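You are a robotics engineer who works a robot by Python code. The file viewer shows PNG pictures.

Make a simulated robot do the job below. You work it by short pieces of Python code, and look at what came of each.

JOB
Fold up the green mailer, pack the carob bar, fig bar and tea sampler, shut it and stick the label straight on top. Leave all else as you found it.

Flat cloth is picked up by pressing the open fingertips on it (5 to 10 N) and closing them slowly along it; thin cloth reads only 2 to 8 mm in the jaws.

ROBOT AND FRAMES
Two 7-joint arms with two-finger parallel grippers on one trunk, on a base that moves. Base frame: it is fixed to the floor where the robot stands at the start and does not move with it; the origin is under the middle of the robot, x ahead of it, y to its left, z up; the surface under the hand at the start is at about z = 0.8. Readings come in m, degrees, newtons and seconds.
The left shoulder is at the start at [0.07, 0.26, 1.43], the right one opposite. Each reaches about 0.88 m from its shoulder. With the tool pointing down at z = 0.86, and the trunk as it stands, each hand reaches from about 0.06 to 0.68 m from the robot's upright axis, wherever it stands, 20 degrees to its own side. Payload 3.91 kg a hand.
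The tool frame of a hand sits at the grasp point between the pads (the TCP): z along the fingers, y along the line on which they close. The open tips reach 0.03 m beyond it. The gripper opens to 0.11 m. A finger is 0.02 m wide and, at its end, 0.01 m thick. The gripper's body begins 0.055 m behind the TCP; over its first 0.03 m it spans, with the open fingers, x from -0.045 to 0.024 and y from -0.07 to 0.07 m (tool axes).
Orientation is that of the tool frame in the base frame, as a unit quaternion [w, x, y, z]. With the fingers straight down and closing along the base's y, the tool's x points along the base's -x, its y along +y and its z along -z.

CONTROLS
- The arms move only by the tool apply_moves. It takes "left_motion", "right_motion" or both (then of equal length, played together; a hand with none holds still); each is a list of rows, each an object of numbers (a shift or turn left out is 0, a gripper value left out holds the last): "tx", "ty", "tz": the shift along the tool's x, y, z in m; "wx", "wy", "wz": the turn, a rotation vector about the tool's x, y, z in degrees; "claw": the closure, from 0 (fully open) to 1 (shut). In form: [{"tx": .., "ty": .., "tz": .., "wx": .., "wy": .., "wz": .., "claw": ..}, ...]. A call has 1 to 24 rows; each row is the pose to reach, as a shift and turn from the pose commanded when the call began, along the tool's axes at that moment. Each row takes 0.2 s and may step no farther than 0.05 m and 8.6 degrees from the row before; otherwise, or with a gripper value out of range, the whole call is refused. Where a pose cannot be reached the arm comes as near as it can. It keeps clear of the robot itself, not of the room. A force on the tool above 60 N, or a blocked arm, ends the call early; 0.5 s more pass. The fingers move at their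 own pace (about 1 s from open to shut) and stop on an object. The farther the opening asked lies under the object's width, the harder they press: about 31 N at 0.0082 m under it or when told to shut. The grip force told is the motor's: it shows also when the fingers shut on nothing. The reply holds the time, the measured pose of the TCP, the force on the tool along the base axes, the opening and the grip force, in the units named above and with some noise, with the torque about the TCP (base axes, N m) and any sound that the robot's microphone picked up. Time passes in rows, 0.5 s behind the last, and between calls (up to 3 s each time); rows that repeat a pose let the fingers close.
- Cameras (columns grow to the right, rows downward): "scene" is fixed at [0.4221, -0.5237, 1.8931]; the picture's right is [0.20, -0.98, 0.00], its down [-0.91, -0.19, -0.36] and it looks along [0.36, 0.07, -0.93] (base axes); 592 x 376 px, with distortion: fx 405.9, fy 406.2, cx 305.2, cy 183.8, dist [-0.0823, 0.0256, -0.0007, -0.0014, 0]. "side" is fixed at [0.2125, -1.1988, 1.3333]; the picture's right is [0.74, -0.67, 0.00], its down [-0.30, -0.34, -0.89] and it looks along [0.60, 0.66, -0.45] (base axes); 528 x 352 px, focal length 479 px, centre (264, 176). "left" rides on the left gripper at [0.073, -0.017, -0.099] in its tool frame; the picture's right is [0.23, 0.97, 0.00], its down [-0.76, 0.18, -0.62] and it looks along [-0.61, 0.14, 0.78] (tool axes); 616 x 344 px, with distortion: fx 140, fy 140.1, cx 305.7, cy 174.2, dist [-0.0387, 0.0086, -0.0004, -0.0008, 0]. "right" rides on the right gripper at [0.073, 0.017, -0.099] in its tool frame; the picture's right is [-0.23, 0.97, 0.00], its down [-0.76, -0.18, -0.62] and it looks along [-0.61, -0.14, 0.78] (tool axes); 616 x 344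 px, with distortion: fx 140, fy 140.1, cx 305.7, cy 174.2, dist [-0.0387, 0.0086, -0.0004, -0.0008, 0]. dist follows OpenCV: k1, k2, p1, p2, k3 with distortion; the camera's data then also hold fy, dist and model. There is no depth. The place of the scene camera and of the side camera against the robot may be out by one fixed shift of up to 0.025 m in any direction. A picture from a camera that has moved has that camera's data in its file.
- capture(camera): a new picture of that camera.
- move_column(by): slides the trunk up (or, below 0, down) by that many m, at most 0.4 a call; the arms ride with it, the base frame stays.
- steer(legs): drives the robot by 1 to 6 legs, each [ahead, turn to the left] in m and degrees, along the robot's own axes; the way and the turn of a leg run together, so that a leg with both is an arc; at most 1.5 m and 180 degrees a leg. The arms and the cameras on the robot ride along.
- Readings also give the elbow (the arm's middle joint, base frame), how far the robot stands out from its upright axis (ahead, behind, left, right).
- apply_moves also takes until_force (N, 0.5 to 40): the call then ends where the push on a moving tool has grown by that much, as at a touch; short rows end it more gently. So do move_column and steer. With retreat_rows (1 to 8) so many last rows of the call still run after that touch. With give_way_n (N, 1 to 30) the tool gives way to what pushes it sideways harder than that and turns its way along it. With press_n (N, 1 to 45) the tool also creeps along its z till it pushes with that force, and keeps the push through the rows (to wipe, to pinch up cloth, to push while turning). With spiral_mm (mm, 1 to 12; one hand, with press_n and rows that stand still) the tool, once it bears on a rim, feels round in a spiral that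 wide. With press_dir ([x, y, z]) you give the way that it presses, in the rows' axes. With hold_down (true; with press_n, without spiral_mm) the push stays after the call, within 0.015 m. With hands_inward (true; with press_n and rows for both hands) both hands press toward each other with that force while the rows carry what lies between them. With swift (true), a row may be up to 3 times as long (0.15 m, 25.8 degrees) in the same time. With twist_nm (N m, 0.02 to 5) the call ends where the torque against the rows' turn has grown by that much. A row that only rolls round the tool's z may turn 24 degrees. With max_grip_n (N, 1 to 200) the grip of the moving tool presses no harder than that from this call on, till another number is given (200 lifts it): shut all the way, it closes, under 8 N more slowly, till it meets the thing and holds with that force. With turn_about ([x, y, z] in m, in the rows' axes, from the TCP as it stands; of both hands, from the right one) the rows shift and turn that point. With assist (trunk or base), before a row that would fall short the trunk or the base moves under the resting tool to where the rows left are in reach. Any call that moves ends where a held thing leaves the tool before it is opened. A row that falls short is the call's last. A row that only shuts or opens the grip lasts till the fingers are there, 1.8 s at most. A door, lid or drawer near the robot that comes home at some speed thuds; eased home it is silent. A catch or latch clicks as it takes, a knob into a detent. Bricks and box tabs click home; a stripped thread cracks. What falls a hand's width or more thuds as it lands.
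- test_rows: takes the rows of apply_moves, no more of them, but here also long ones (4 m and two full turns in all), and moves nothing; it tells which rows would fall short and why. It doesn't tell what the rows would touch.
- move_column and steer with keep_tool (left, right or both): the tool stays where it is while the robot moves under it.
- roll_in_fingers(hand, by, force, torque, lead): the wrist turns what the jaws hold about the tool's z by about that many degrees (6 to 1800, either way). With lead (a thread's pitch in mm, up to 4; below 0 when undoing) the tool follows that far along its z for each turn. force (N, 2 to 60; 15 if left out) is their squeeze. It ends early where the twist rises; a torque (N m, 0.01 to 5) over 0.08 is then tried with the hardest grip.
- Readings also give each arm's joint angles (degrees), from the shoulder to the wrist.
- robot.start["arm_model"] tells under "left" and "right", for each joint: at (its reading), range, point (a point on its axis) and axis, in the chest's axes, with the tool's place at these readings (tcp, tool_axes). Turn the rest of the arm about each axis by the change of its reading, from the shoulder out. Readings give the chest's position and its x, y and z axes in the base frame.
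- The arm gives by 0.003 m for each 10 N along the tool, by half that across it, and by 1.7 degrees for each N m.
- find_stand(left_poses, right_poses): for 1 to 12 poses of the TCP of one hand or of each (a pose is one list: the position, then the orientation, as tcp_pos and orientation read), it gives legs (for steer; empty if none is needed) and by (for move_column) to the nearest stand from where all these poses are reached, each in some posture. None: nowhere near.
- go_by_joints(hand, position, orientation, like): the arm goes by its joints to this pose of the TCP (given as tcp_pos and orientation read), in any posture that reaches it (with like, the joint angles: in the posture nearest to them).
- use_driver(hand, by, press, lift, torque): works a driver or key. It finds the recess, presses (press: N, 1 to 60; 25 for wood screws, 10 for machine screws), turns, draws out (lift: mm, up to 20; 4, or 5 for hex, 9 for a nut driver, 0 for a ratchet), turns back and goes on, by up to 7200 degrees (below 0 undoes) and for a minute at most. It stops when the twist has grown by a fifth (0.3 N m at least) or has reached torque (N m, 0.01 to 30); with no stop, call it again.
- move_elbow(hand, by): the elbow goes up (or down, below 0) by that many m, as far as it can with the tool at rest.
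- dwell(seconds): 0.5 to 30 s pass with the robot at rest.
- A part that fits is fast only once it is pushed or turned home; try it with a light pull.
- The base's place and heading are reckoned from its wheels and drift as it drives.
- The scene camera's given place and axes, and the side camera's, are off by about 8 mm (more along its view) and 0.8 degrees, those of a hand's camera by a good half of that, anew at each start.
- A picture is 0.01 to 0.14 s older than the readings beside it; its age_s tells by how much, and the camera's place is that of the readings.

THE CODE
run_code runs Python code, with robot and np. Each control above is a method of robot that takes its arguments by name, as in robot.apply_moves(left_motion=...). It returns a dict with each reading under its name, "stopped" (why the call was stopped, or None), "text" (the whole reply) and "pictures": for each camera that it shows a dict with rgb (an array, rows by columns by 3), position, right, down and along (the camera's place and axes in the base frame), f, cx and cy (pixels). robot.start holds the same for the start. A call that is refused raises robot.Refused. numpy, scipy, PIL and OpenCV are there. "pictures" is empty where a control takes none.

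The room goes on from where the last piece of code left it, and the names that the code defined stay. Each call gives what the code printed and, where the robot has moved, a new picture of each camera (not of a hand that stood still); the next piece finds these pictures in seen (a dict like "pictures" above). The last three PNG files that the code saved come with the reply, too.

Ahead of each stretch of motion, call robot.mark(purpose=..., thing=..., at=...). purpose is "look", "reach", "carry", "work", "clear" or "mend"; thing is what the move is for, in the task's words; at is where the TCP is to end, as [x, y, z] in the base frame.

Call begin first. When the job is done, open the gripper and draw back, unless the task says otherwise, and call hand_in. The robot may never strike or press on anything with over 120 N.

Request:
begin()

```text
The code runs in /workdir/runs/start0.
clock: 0.0
left_tcp_pos: [0.5413, 0.1302, 0.9831]
left_orientation: [-0.001, 0.0, 1.0, 0.0]
left_contact_force: [-0.2, 1.3, 0.6]
left_torque: [0.02, 0.02, 0.01]
left_opening: 0.11
left_finger_force: 0.0
left_joint angles: [23.8, -7.0, -12.2, 84.6, -4.2, -109.3, 18.0]
left_elbow: [0.2489, 0.2085, 1.0998]
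right_tcp_pos: [0.5161, -0.361, 0.9973]
right_orientation: [-0.001, 0.0, 1.0, -0.001]
right_contact_force: [0.3, -0.3, -0.4]
right_torque: [0.0, 0.02, 0.0]
right_opening: 0.1098
right_finger_force: 0.1
right_joint angles: [63.8, 44.3, -78.5, 84.5, -80.8, -17.6, 126.9]
right_elbow: [0.3308, -0.5044, 1.3062]
trunk travel left (down, up): [-0.94, 0.0]
robot x, y, heading: [0.0003, -0.0, 0.0]
stands out: [0.59, 0.284, 0.323, 0.579]
chest position: [0.0007, 0.0008, 1.4284]
chest axes: [[1.0, 0.0, -0.0002], [0.0, 1.0, 0.0002], [0.0002, -0.0002, 1.0]]
at 0 s; pictures: scene, right, left, side
```

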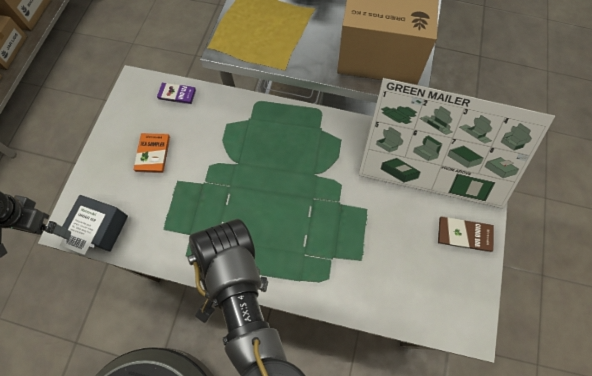

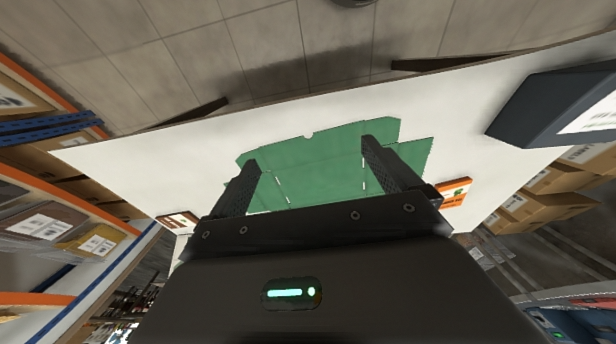

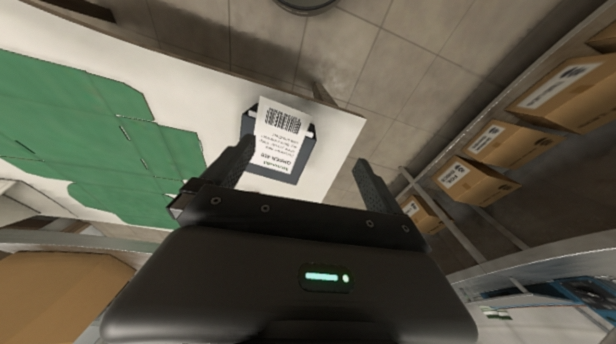

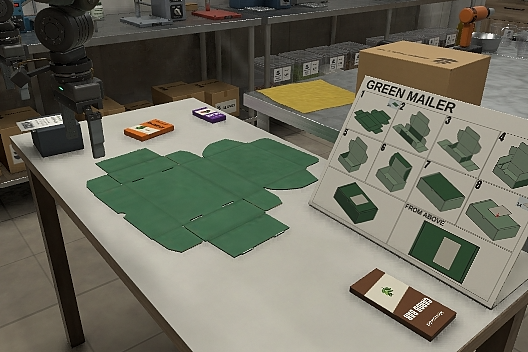

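```python
from PIL import Image
import cv2
print(robot.start.keys())
P=robot.start['pictures']
for k,v in P.items(): print(k,{a:(b if a!='rgb' else b.shape) for a,b in v.items()})
def crop(p,box,s,name):
    im=Image.fromarray(p['rgb']).crop(box); im=im.resize((im.width*s,im.height*s),Image.LANCZOS); im.save(name)
crop(P['scene'],(350,70,570,215),6,'a.png')
crop(P['side'],(300,65,528,315),5,'b.png')
crop(P['scene'],(150,85,385,300),5,'c.png')
print(robot.start['arm_model'])
```

```text
dict_keys(['stopped', 'text', 'clock', 'left_tcp_pos', 'left_orientation', 'left_contact_force', 'left_torque', 'left_opening', 'left_finger_force', 'left_joint angles', 'left_elbow', 'right_tcp_pos', 'right_orientation', 'right_contact_force', 'right_torque', 'right_opening', 'right_finger_force', 'right_joint angles', 'right_elbow', 'trunk travel left (down, up)', 'robot x, y, heading', 'stands out', 'chest position', 'chest axes', 'pictures', 'arm_model'])
scene {'position': array([ 0.4221, -0.5237,  1.8931]), 'right': array([ 0.1995, -0.9799,  0.    ]), 'down': array([-0.9124, -0.1857, -0.3646]), 'along': array([ 0.3573,  0.0727, -0.9312]), 'f': 405.9, 'cx': 305.2, 'cy': 183.8, 'fy': 406.2, 'dist': array([-0.0823,  0.0256, -0.0007, -0.0014,  0.    ]), 'model': 'radial', 'age_s': 0.081, 'rgb': (376, 592, 3)}
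right {'position': array([ 0.4411, -0.3446,  1.0955]), 'right': array([2.260e-01, 9.741e-01, 5.000e-04]), 'down': array([ 0.7626, -0.1772,  0.622 ]), 'along': array([ 0.606 , -0.1402, -0.783 ]), 'f': 140.0, 'cx': 305.7, 'cy': 174.2, 'fy': 140.1, 'dist': array([-0.0387,  0.0086, -0.0004, -0.0008,  0.    ]), 'model': 'radial', 'age_s': 0.083, 'rgb': (344, 616, 3)}
left {'position': array([0.4686, 0.1123, 1.0818]), 'right': array([-0.2278,  0.9737,  0.0021]), 'down': array([0.7618, 0.1768, 0.6232]), 'along': array([ 0.6064,  0.1436, -0.7821]), 'f': 140.0, 'cx': 305.7, 'cy': 174.2, 'fy': 140.1, 'dist': array([-0.0387,  0.0086, -0.0004, -0.0008,  0.    ]), 'model': 'radial', 'age_s': 0.08, 'rgb': (344, 616, 3)}
side {'position': array([ 0.2125, -1.1988,  1.3333]), 'right': array([ 0.7407, -0.6719,  0.    ]), 'down': array([-0.304 , -0.3352, -0.8917]), 'along': array([ 0.5991,  0.6605, -0.4525]), 'f': 478.9, 'cx': 264.0, 'cy': 176.0, 'age_s': 0.088, 'rgb': (352, 528, 3)}
{'left': {'at': [23.77, -7.03, -12.21, 84.56, -4.21, -109.29, 17.98], 'range': [[-66.0, 170.0], [-23.0, 147.0], [-147.0, 147.0], [2.0, 144.0], [-84.0, 84.0], [-115.0, 115.0], [-172.0, 172.0]], 'point': [[0.0697, 0.188, 0.0001], [0.0697, 0.2604, 0.0], [0.1152, 0.2465, -0.1031], [0.2486, 0.2075, -0.3307], [0.4714, 0.1531, -0.2834], [0.541, 0.1305, -0.2578], [0.541, 0.1305, -0.3128]], 'axis': [[0.0, -1.0, 0.0002], [0.9151, 0.0001, 0.4032], [-0.4001, 0.1226, 0.9082], [-0.2418, -0.97, 0.0244], [-0.3144, 0.1021, 0.9438], [-0.3086, -0.9512, 0.0001], [-0.0003, 0.0002, 1.0]], 'slides': [False, False, False, False, False, False, False], 'tcp': [0.541, 0.1305, -0.4478], 'tool_axes': [[-1.0, 0.0, -0.0003], [0.0, 1.0, -0.0002], [0.0003, -0.0002, -1.0]]}, 'right': {'at': [63.82, 44.29, -78.52, 84.46, -80.77, -17.59, 126.86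], 'range': [[-66.0, 170.0], [-23.0, 147.0], [-147.0, 147.0], [2.0, 144.0], [-84.0, 84.0], [-115.0, 115.0], [-172.0, 172.0]], 'point': [[0.0697, -0.1876, 0.0001], [0.0697, -0.2599, 0.0001], [0.1427, -0.3392, -0.0357], [0.3346, -0.5024, -0.1231], [0.5289, -0.3797, -0.1681], [0.5148, -0.361, -0.242], [0.5148, -0.361, -0.297]], 'axis': [[0.0, -1.0, 0.0002], [-0.4411, -0.0001, -0.8975], [0.6424, -0.6984, -0.3156], [0.3076, -0.1423, 0.9408], [0.5716, -0.7628, -0.3022], [0.8002, 0.5998, -0.0005], [-0.0004, -0.0003, -1.0]], 'slides': [False, False, False, False, False, False, False], 'tcp': [0.5147, -0.361, -0.432], 'tool_axes': [[-1.0, 0.0002, 0.0004], [0.0002, 1.0, -0.0003], [-0.0004, -0.0003, -1.0]]}}
at 0 s; pictures: a.png, b.png, c.png
```

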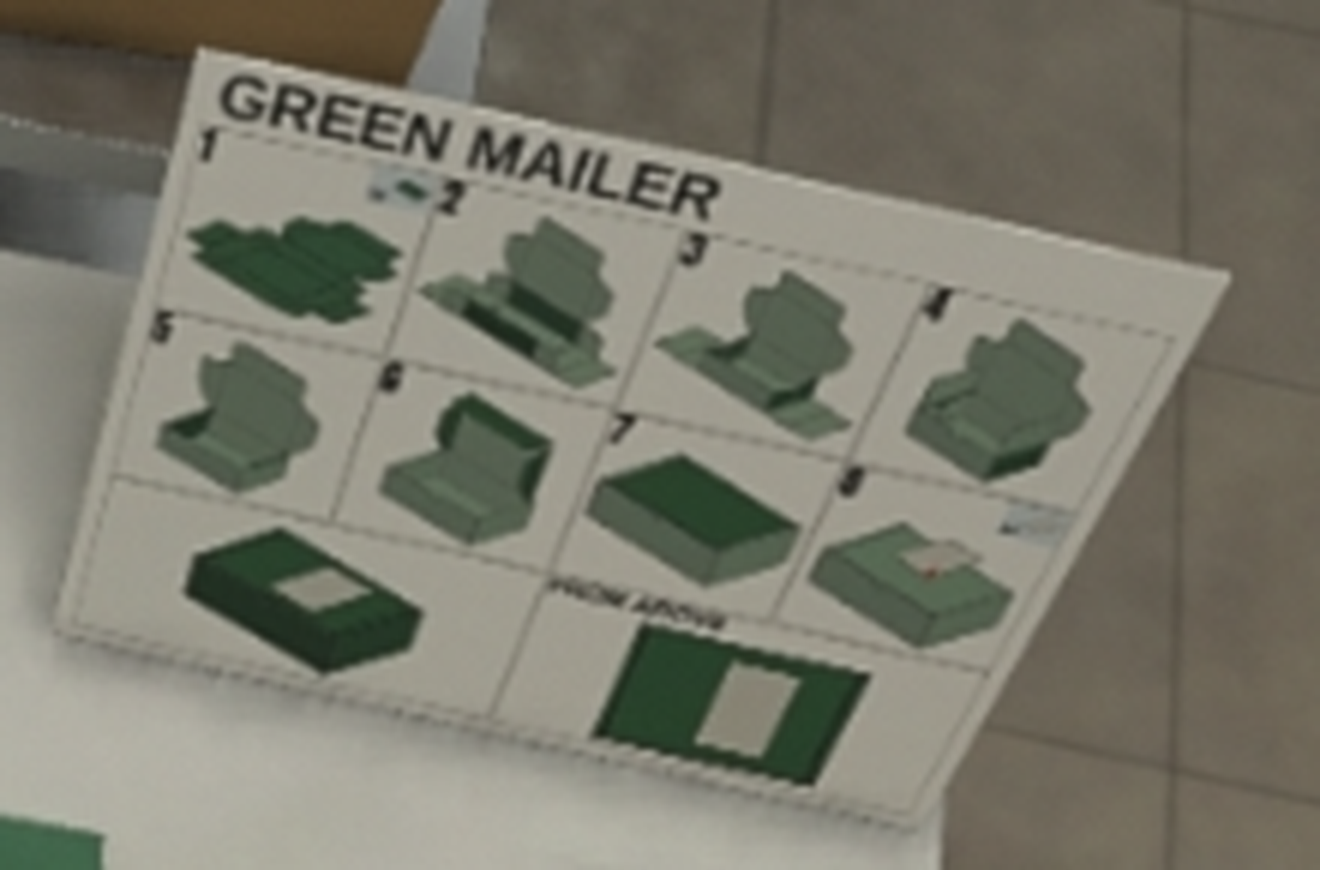

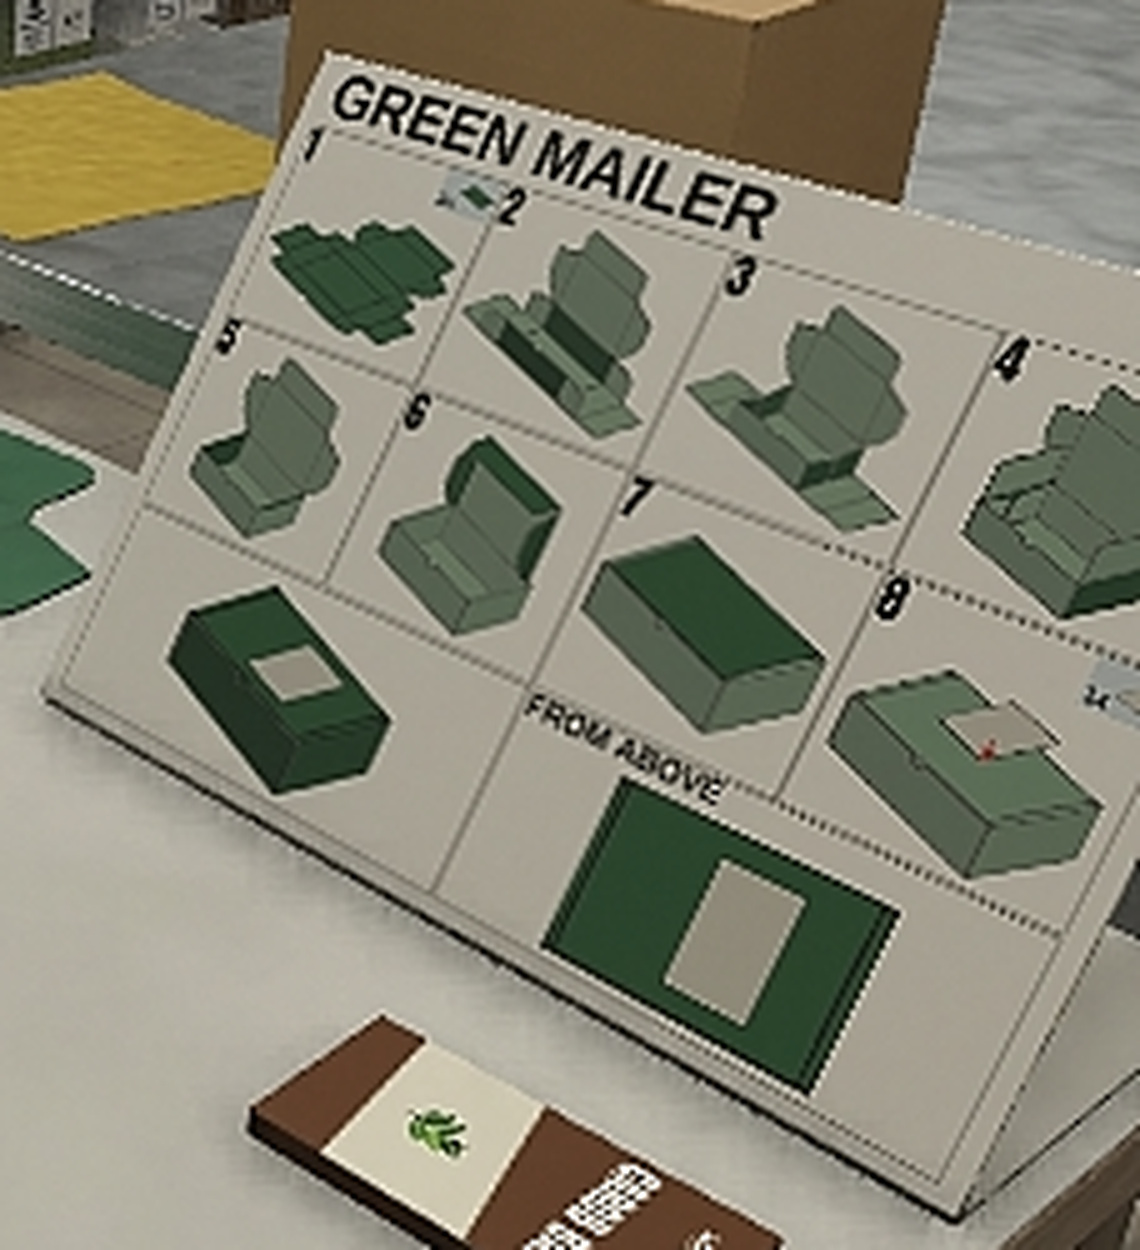

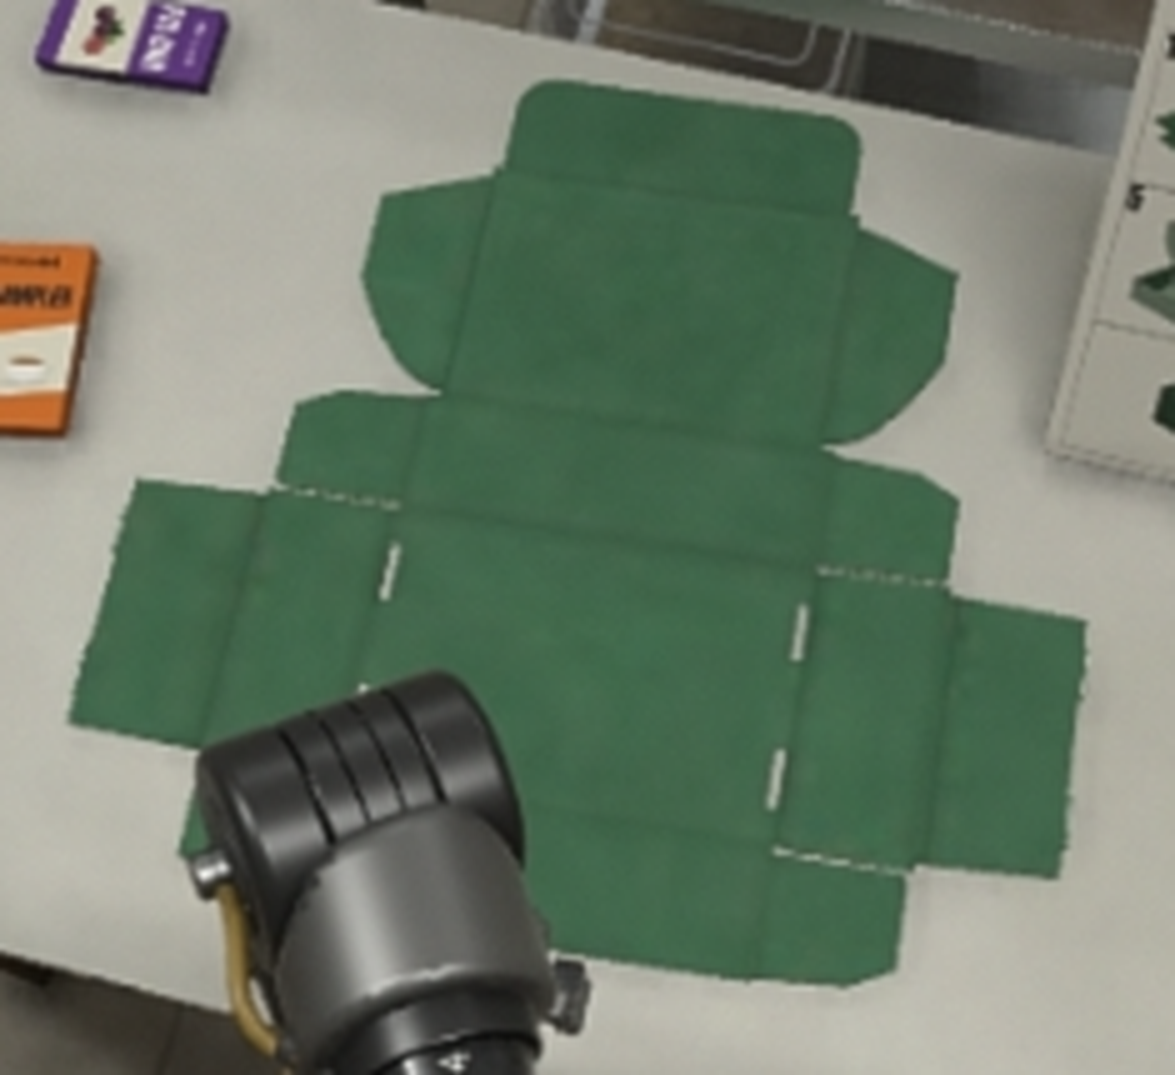

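```python
from scipy.spatial.transform import Rotation as Rot
def Kd(p):
    K=np.array([[p['f'],0,p['cx']],[0,p.get('fy',p['f']),p['cy']],[0,0,1.]])
    return K,np.array(p.get('dist',np.zeros(5)),float)
def Rc(p): return np.array([p['right'],p['down'],p['along']],float)
def proj(p,X):
    X=np.asarray(X,float); sh=X.shape[:-1]
    c=(X.reshape(-1,3)-p['position'])@Rc(p).T
    K,d=Kd(p); x=c[:,0]/c[:,2]; y=c[:,1]/c[:,2]; r2=x*x+y*y
    f=1+d[0]*r2+d[1]*r2**2+d[4]*r2**3
    xd=x*f+2*d[2]*x*y+d[3]*(r2+2*x*x); yd=y*f+d[2]*(r2+2*y*y)+2*d[3]*x*y
    uv=np.stack([K[0,0]*xd+K[0,2],K[1,1]*yd+K[1,2]],-1)
    uv[c[:,2]<=0.005]=-1e4
    return uv.reshape(*sh,2)
def ray(p,uv):
    K,d=Kd(p)
    n=cv2.undistortPointsIter(np.array(uv,float).reshape(-1,1,2),K,d,None,None,(3,100,1e-9)).reshape(-1,2)
    v=np.c_[n,np.ones(len(n))]@Rc(p)
    return v/np.linalg.norm(v,axis=1,keepdims=True)
def onz(p,uv,z):
    v=ray(p,uv); t=(z-p['position'][2])/v[:,2]
    return p['position']+v*t[:,None]
def tri(pairs):
    A=np.zeros((3,3));b=np.zeros(3)
    for p,uv in pairs:
        v=ray(p,uv)[0];M=np.eye(3)-np.outer(v,v);A+=M;b+=M@p['position']
    X=np.linalg.solve(A,b)
    return X,[np.linalg.norm(np.cross(X-p['position'],ray(p,uv)[0])) for p,uv in pairs]
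def avg(cam,n=8):
    ps=[robot.capture(camera=cam)['pictures'][cam] for i in range(n)]
    q=dict(ps[-1]); q['rgb']=np.mean([a['rgb'].astype(float) for a in ps],0).round().astype(np.uint8); return q
def ortho(p,x0,x1,y0,y1,z,res=0.0006,grid=0.05,name=None):
    xs=np.arange(x1,x0,-res); ys=np.arange(y1,y0,-res)
    X,Y=np.meshgrid(xs,ys,indexing='ij')
    uv=proj(p,np.stack([X,Y,np.full_like(X,z)],-1)).astype(np.float32)
    im=cv2.remap(p['rgb'],uv[...,0],uv[...,1],cv2.INTER_CUBIC)
    if grid:
        for x in np.arange(np.ceil(x0/grid)*grid,x1,grid):
            r=int(round((x1-x)/res)); cv2.line(im,(0,r),(12,r),(255,0,0),1); cv2.putText(im,'%.2f'%x,(14,r+4),0,0.4,(255,0,0),1)
            for y in np.arange(np.ceil(y0/grid)*grid,y1,grid):
                c=int(round((y1-y)/res)); cv2.drawMarker(im,(c,r),(255,0,0),cv2.MARKER_CROSS,5,1)
        for y in np.arange(np.ceil(y0/grid)*grid,y1,grid):
            c=int(round((y1-y)/res)); cv2.putText(im,'%.2f'%y,(c-18,12),0,0.4,(255,0,0),1)
    if name: Image.fromarray(im).save(name)
    return im
S0=avg('scene');D0=avg('side');R0=avg('right');L0=avg('left')
ortho(S0,0.4,1.2,-1.15,0.25,0.8,res=0.001,name='a.png')
ortho(D0,0.4,1.2,-0.75,0.05,0.8,res=0.0008,name='b.png')
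ortho(S0,0.4,1.2,-0.75,0.05,0.8,res=0.0008,name='c.png')
print(robot.capture(camera='scene')['clock'])
```

```text
Traceback (most recent call last):
  File "code2", line 51, in <module>
    print(robot.capture(camera='scene')['clock'])
          ~~~~~~~~~~~~~~~~~~~~~~~~~~~~~^^^^^^^^^
KeyError: 'clock'
at 0 s; pictures: a.png, b.png, c.png
```

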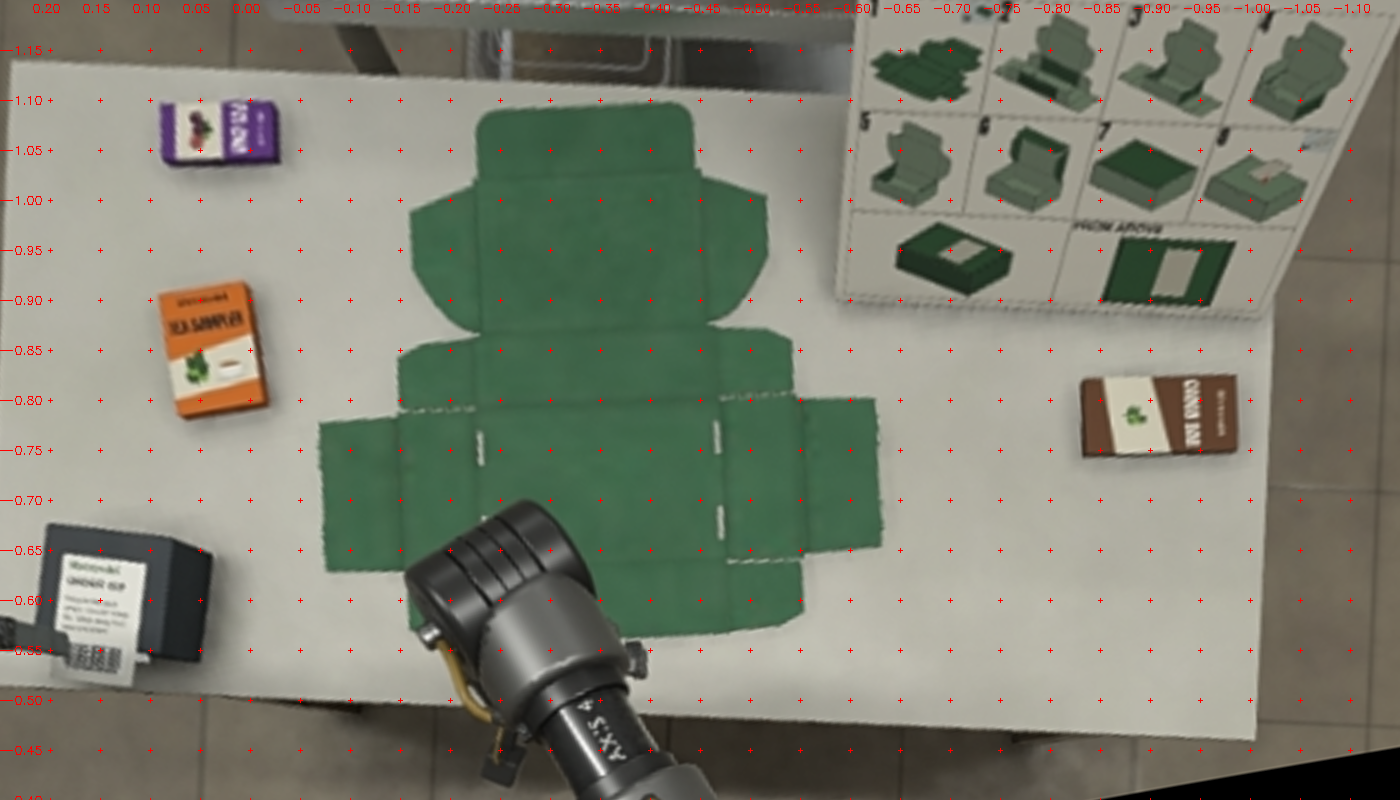

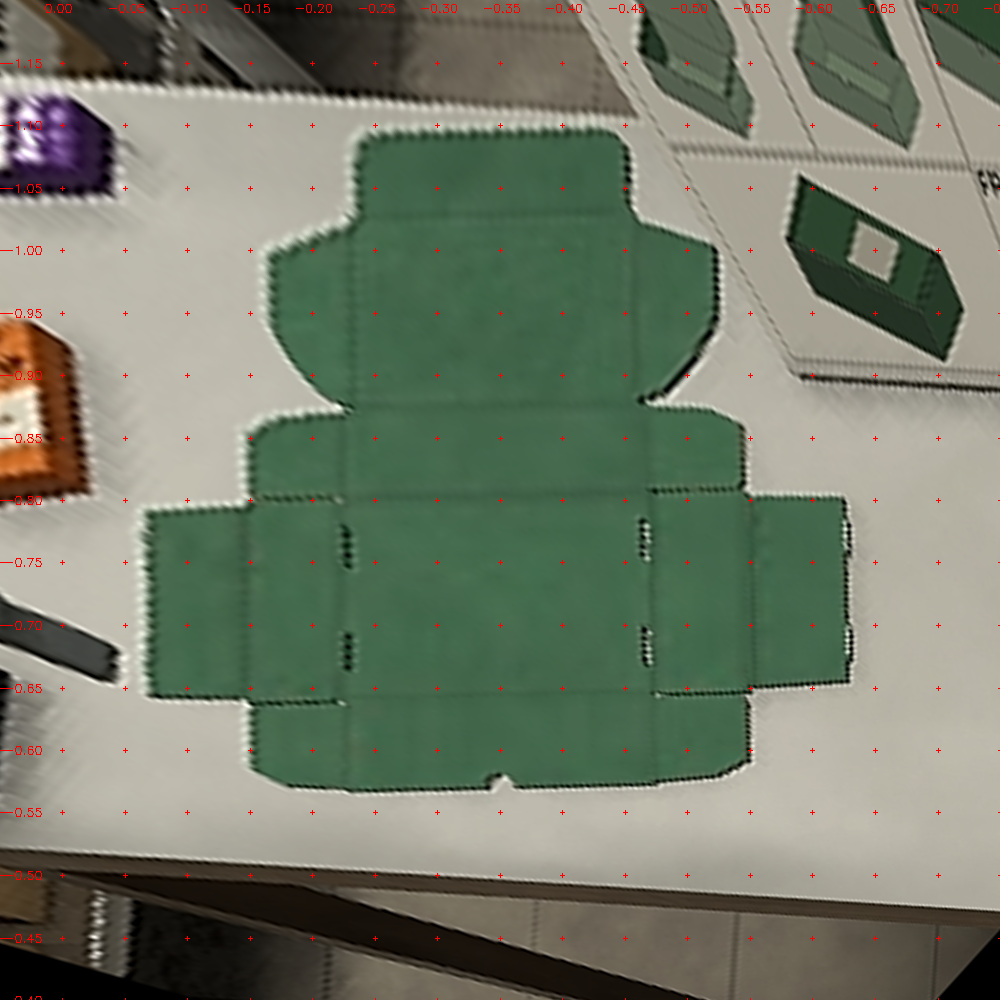

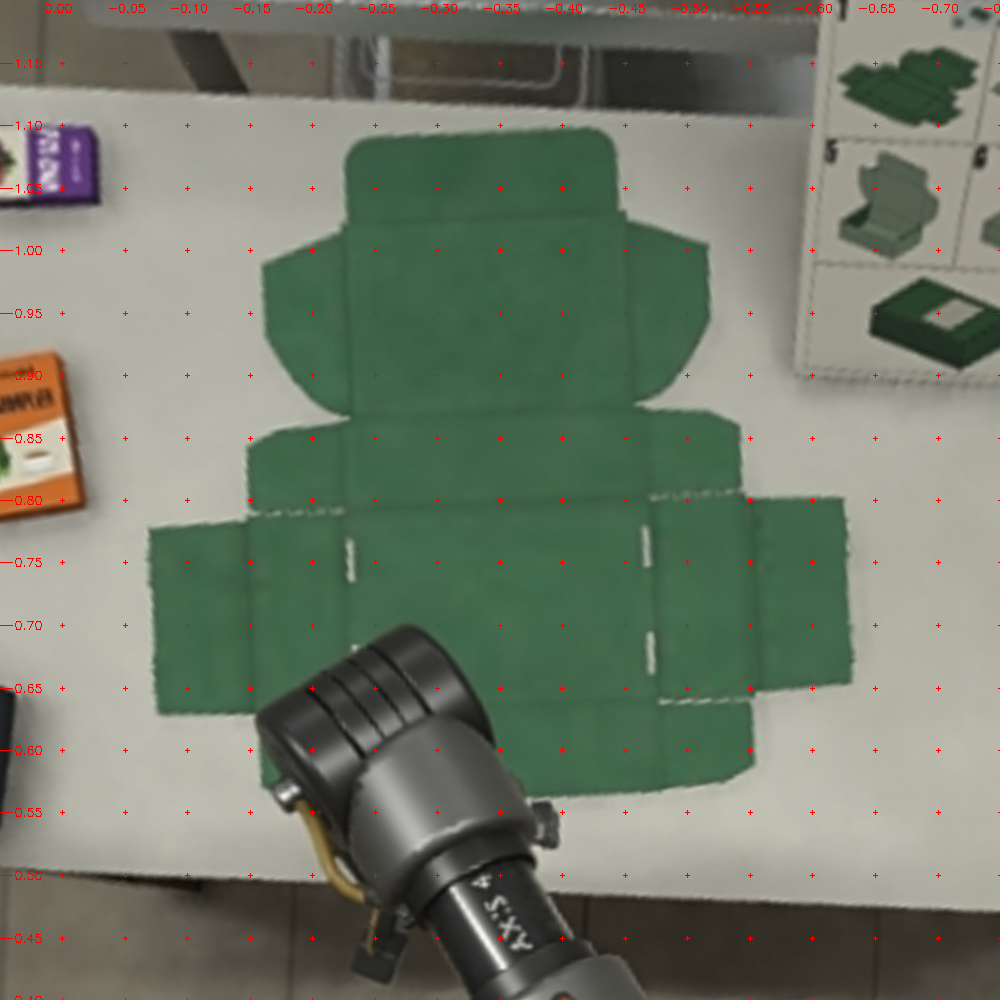

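```python
crop(D0,(70,125,330,270),6,'a.png')
crop(R0,(200,95,460,230),6,'b.png')
crop(D0,(0,80,240,180),6,'c.png')
print(robot.capture(camera='scene').keys())
```

```text
dict_keys(['stopped', 'text', 'taken', 'pictures'])
at 0 s; pictures: a.png, b.png, c.png
```

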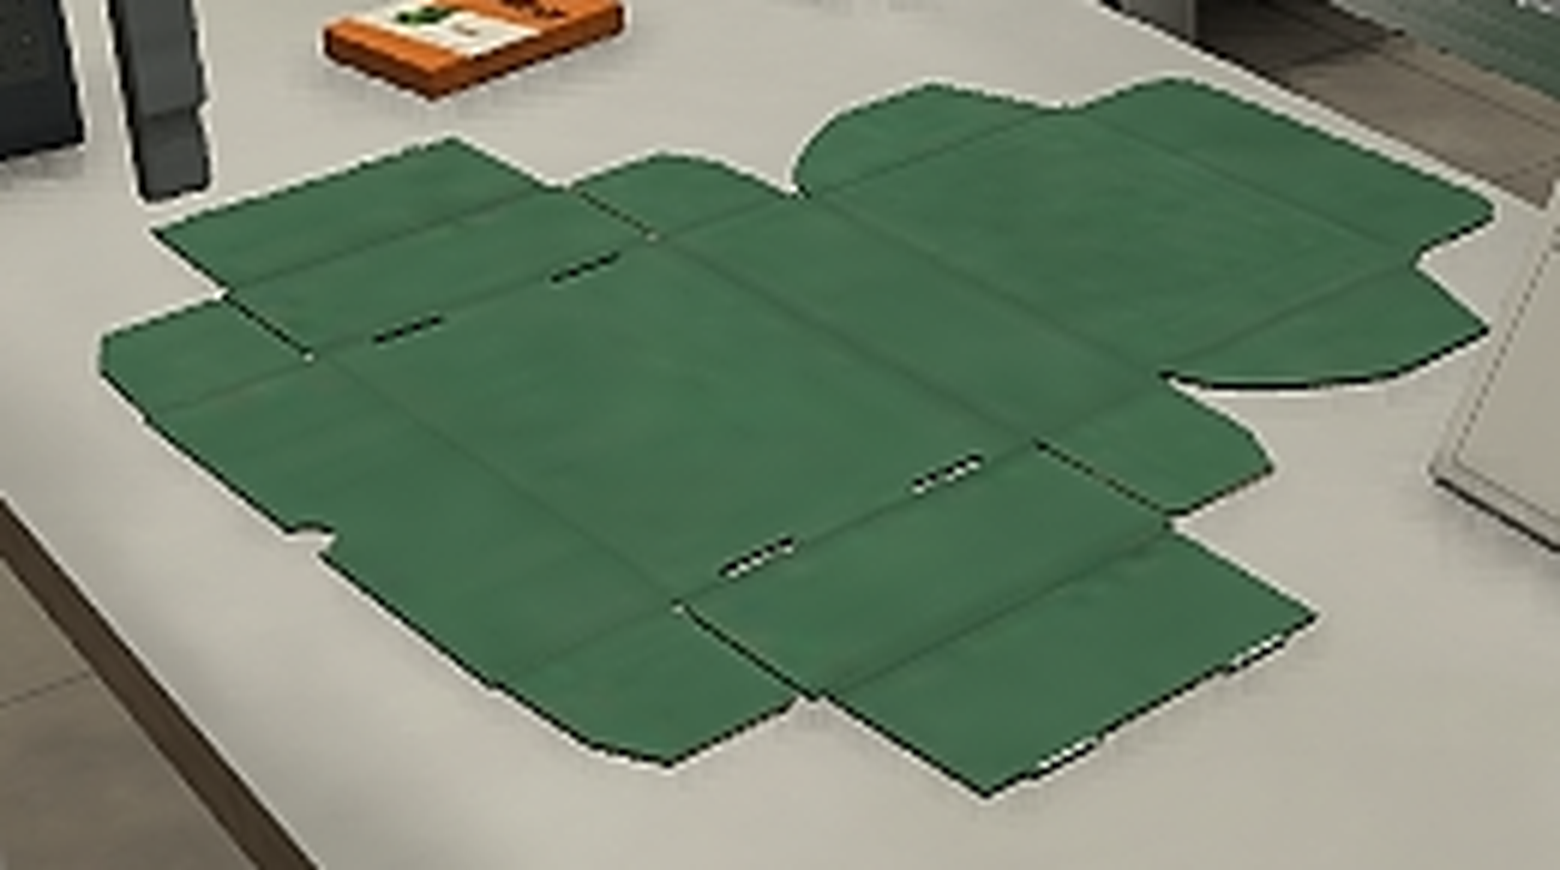

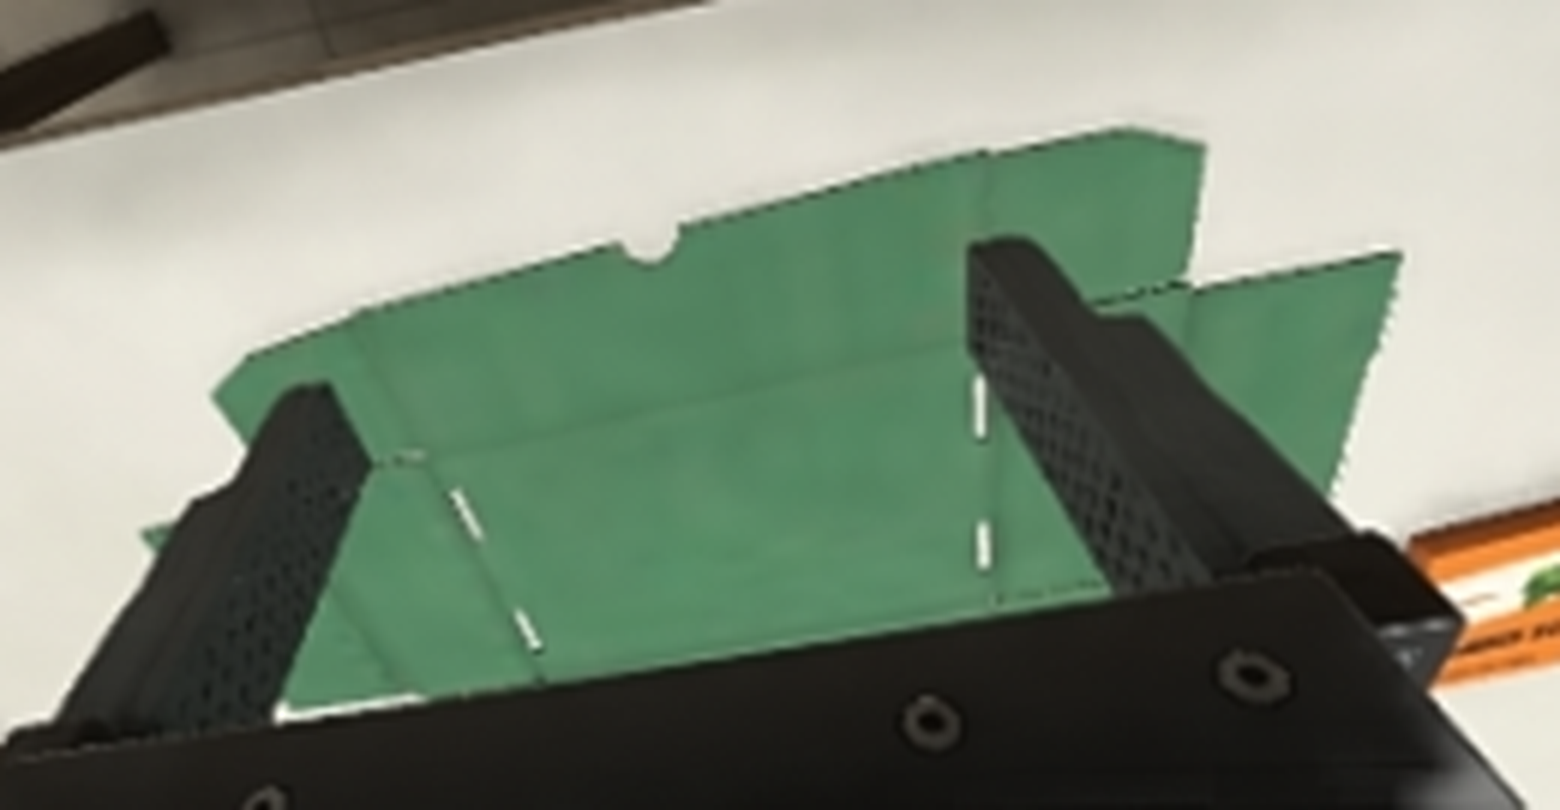

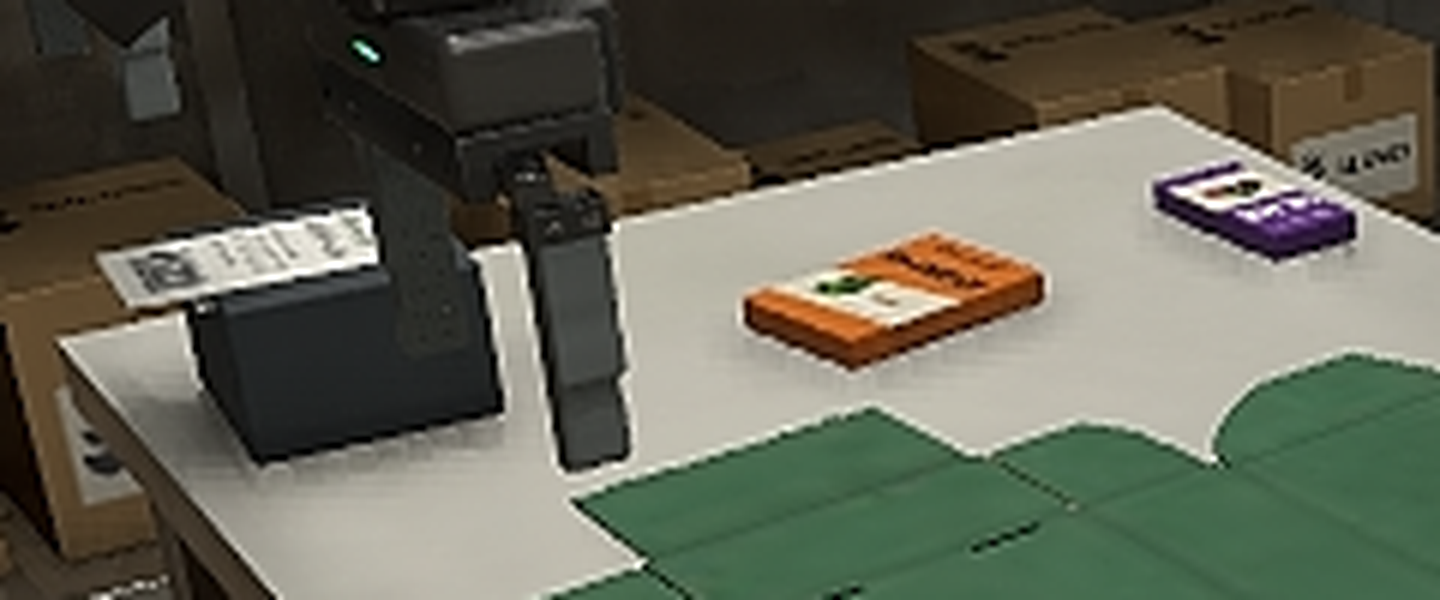

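```python
crop(L0,(200,70,380,210),7,'a.png')
ortho(R0,0.4,1.0,-0.75,0.05,0.8,res=0.0008,name='b.png')
ortho(L0,0.4,1.2,-0.5,0.3,0.8,res=0.0008,name='c.png')
```

```text
at 0 s; pictures: a.png, b.png, c.png
```

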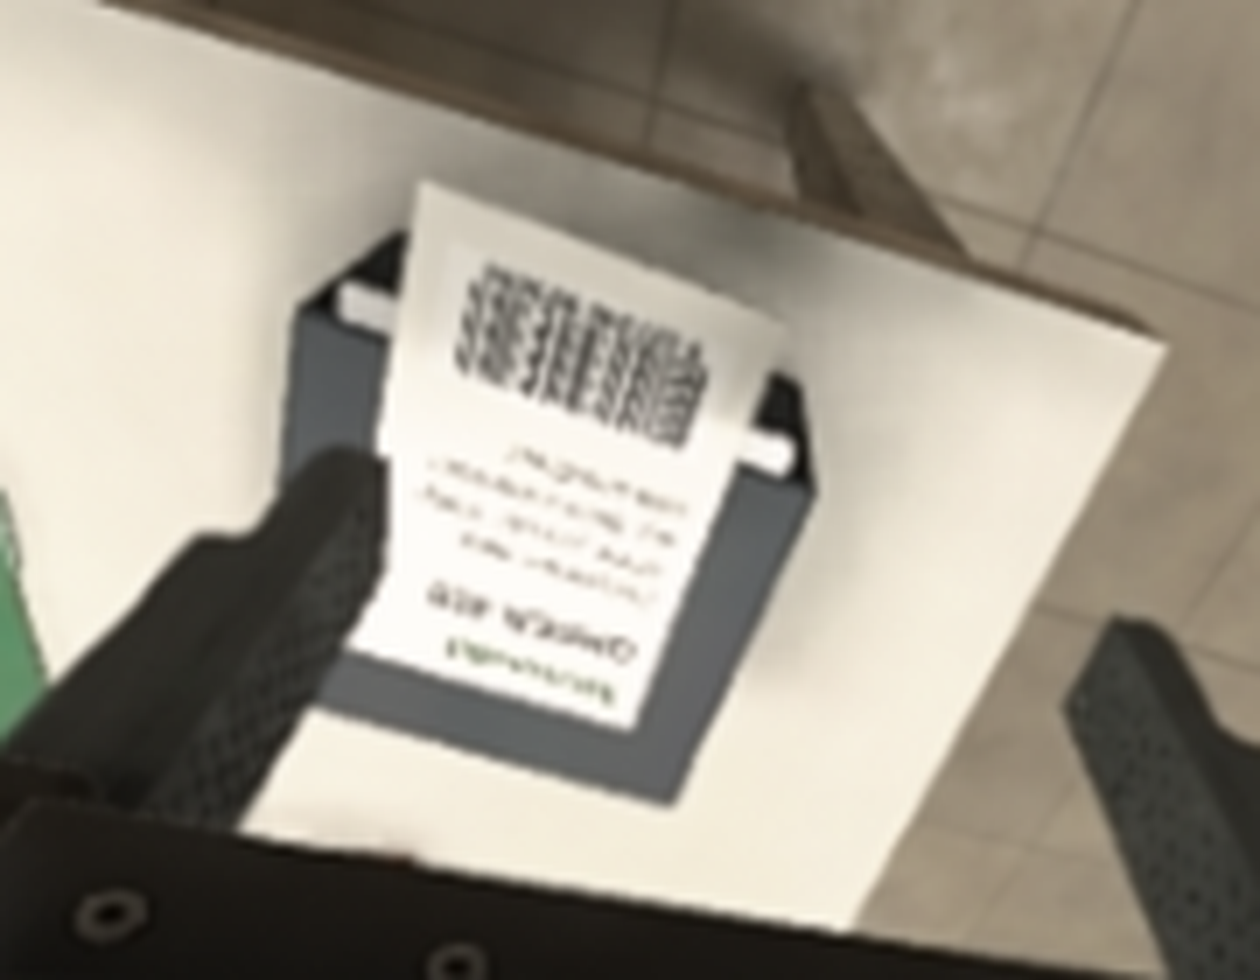

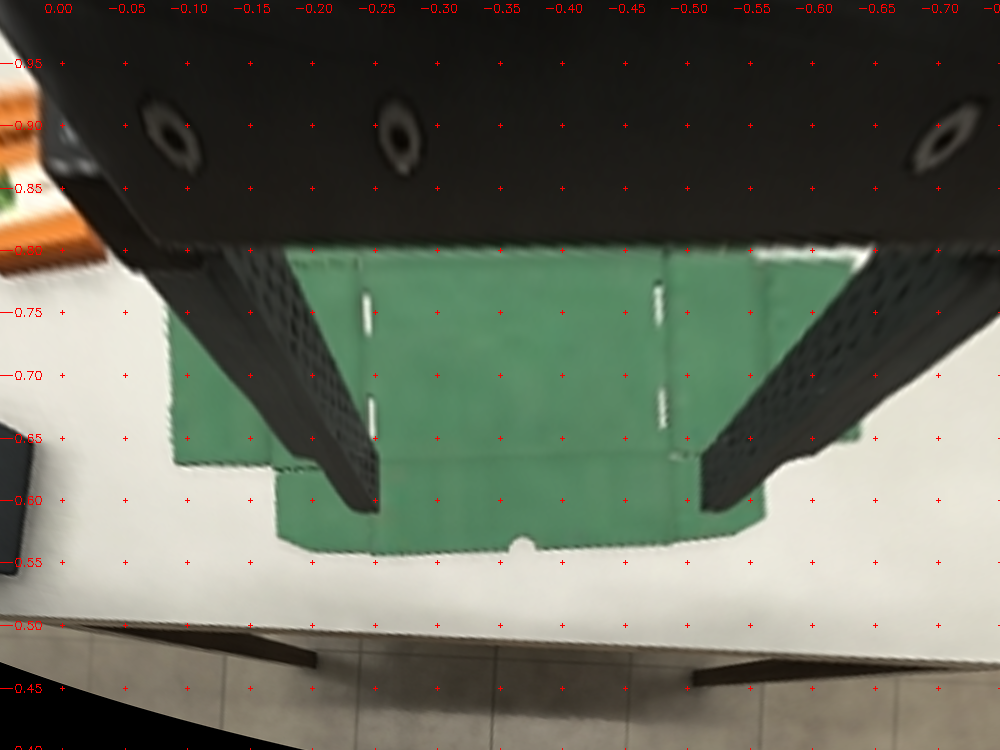

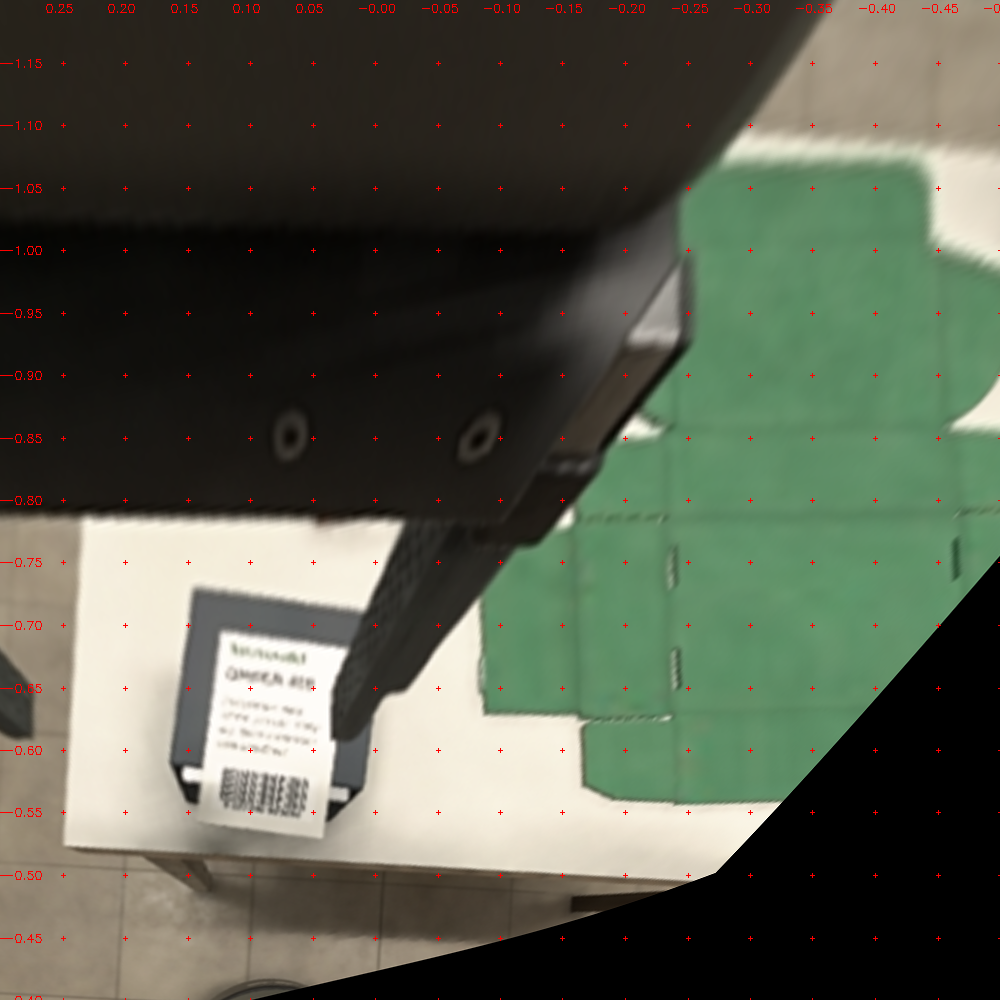

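```python
src=np.float32([[300+328/5,65+50/5],[300+1400/5,65+340/5],[300+958/5,65+1220/5],[300+42/5,65+695/5]])
src=np.float32([[350+200/6,70+47/6],[350+1230/6,70+273/6],[350+912/6,70+832/6],[350+55/6,70+633/6]])-0.42
H=cv2.getPerspectiveTransform(src,np.float32([[0,0],[1260,0],[1260,900],[0,900]]))
Image.fromarray(cv2.warpPerspective(S0['rgb'],H,(1260,900),flags=cv2.INTER_CUBIC)).save('a.png')
def bright(p,g=0.55):
    q=dict(p); q['rgb']=(255*(p['rgb']/255.)**g).astype(np.uint8); return q
crop(bright(D0),(0,0,160,170),7,'b.png')
crop(bright(S0),(0,180,330,376),4,'c.png')
```

```text
at 0 s; pictures: a.png, b.png, c.png
```

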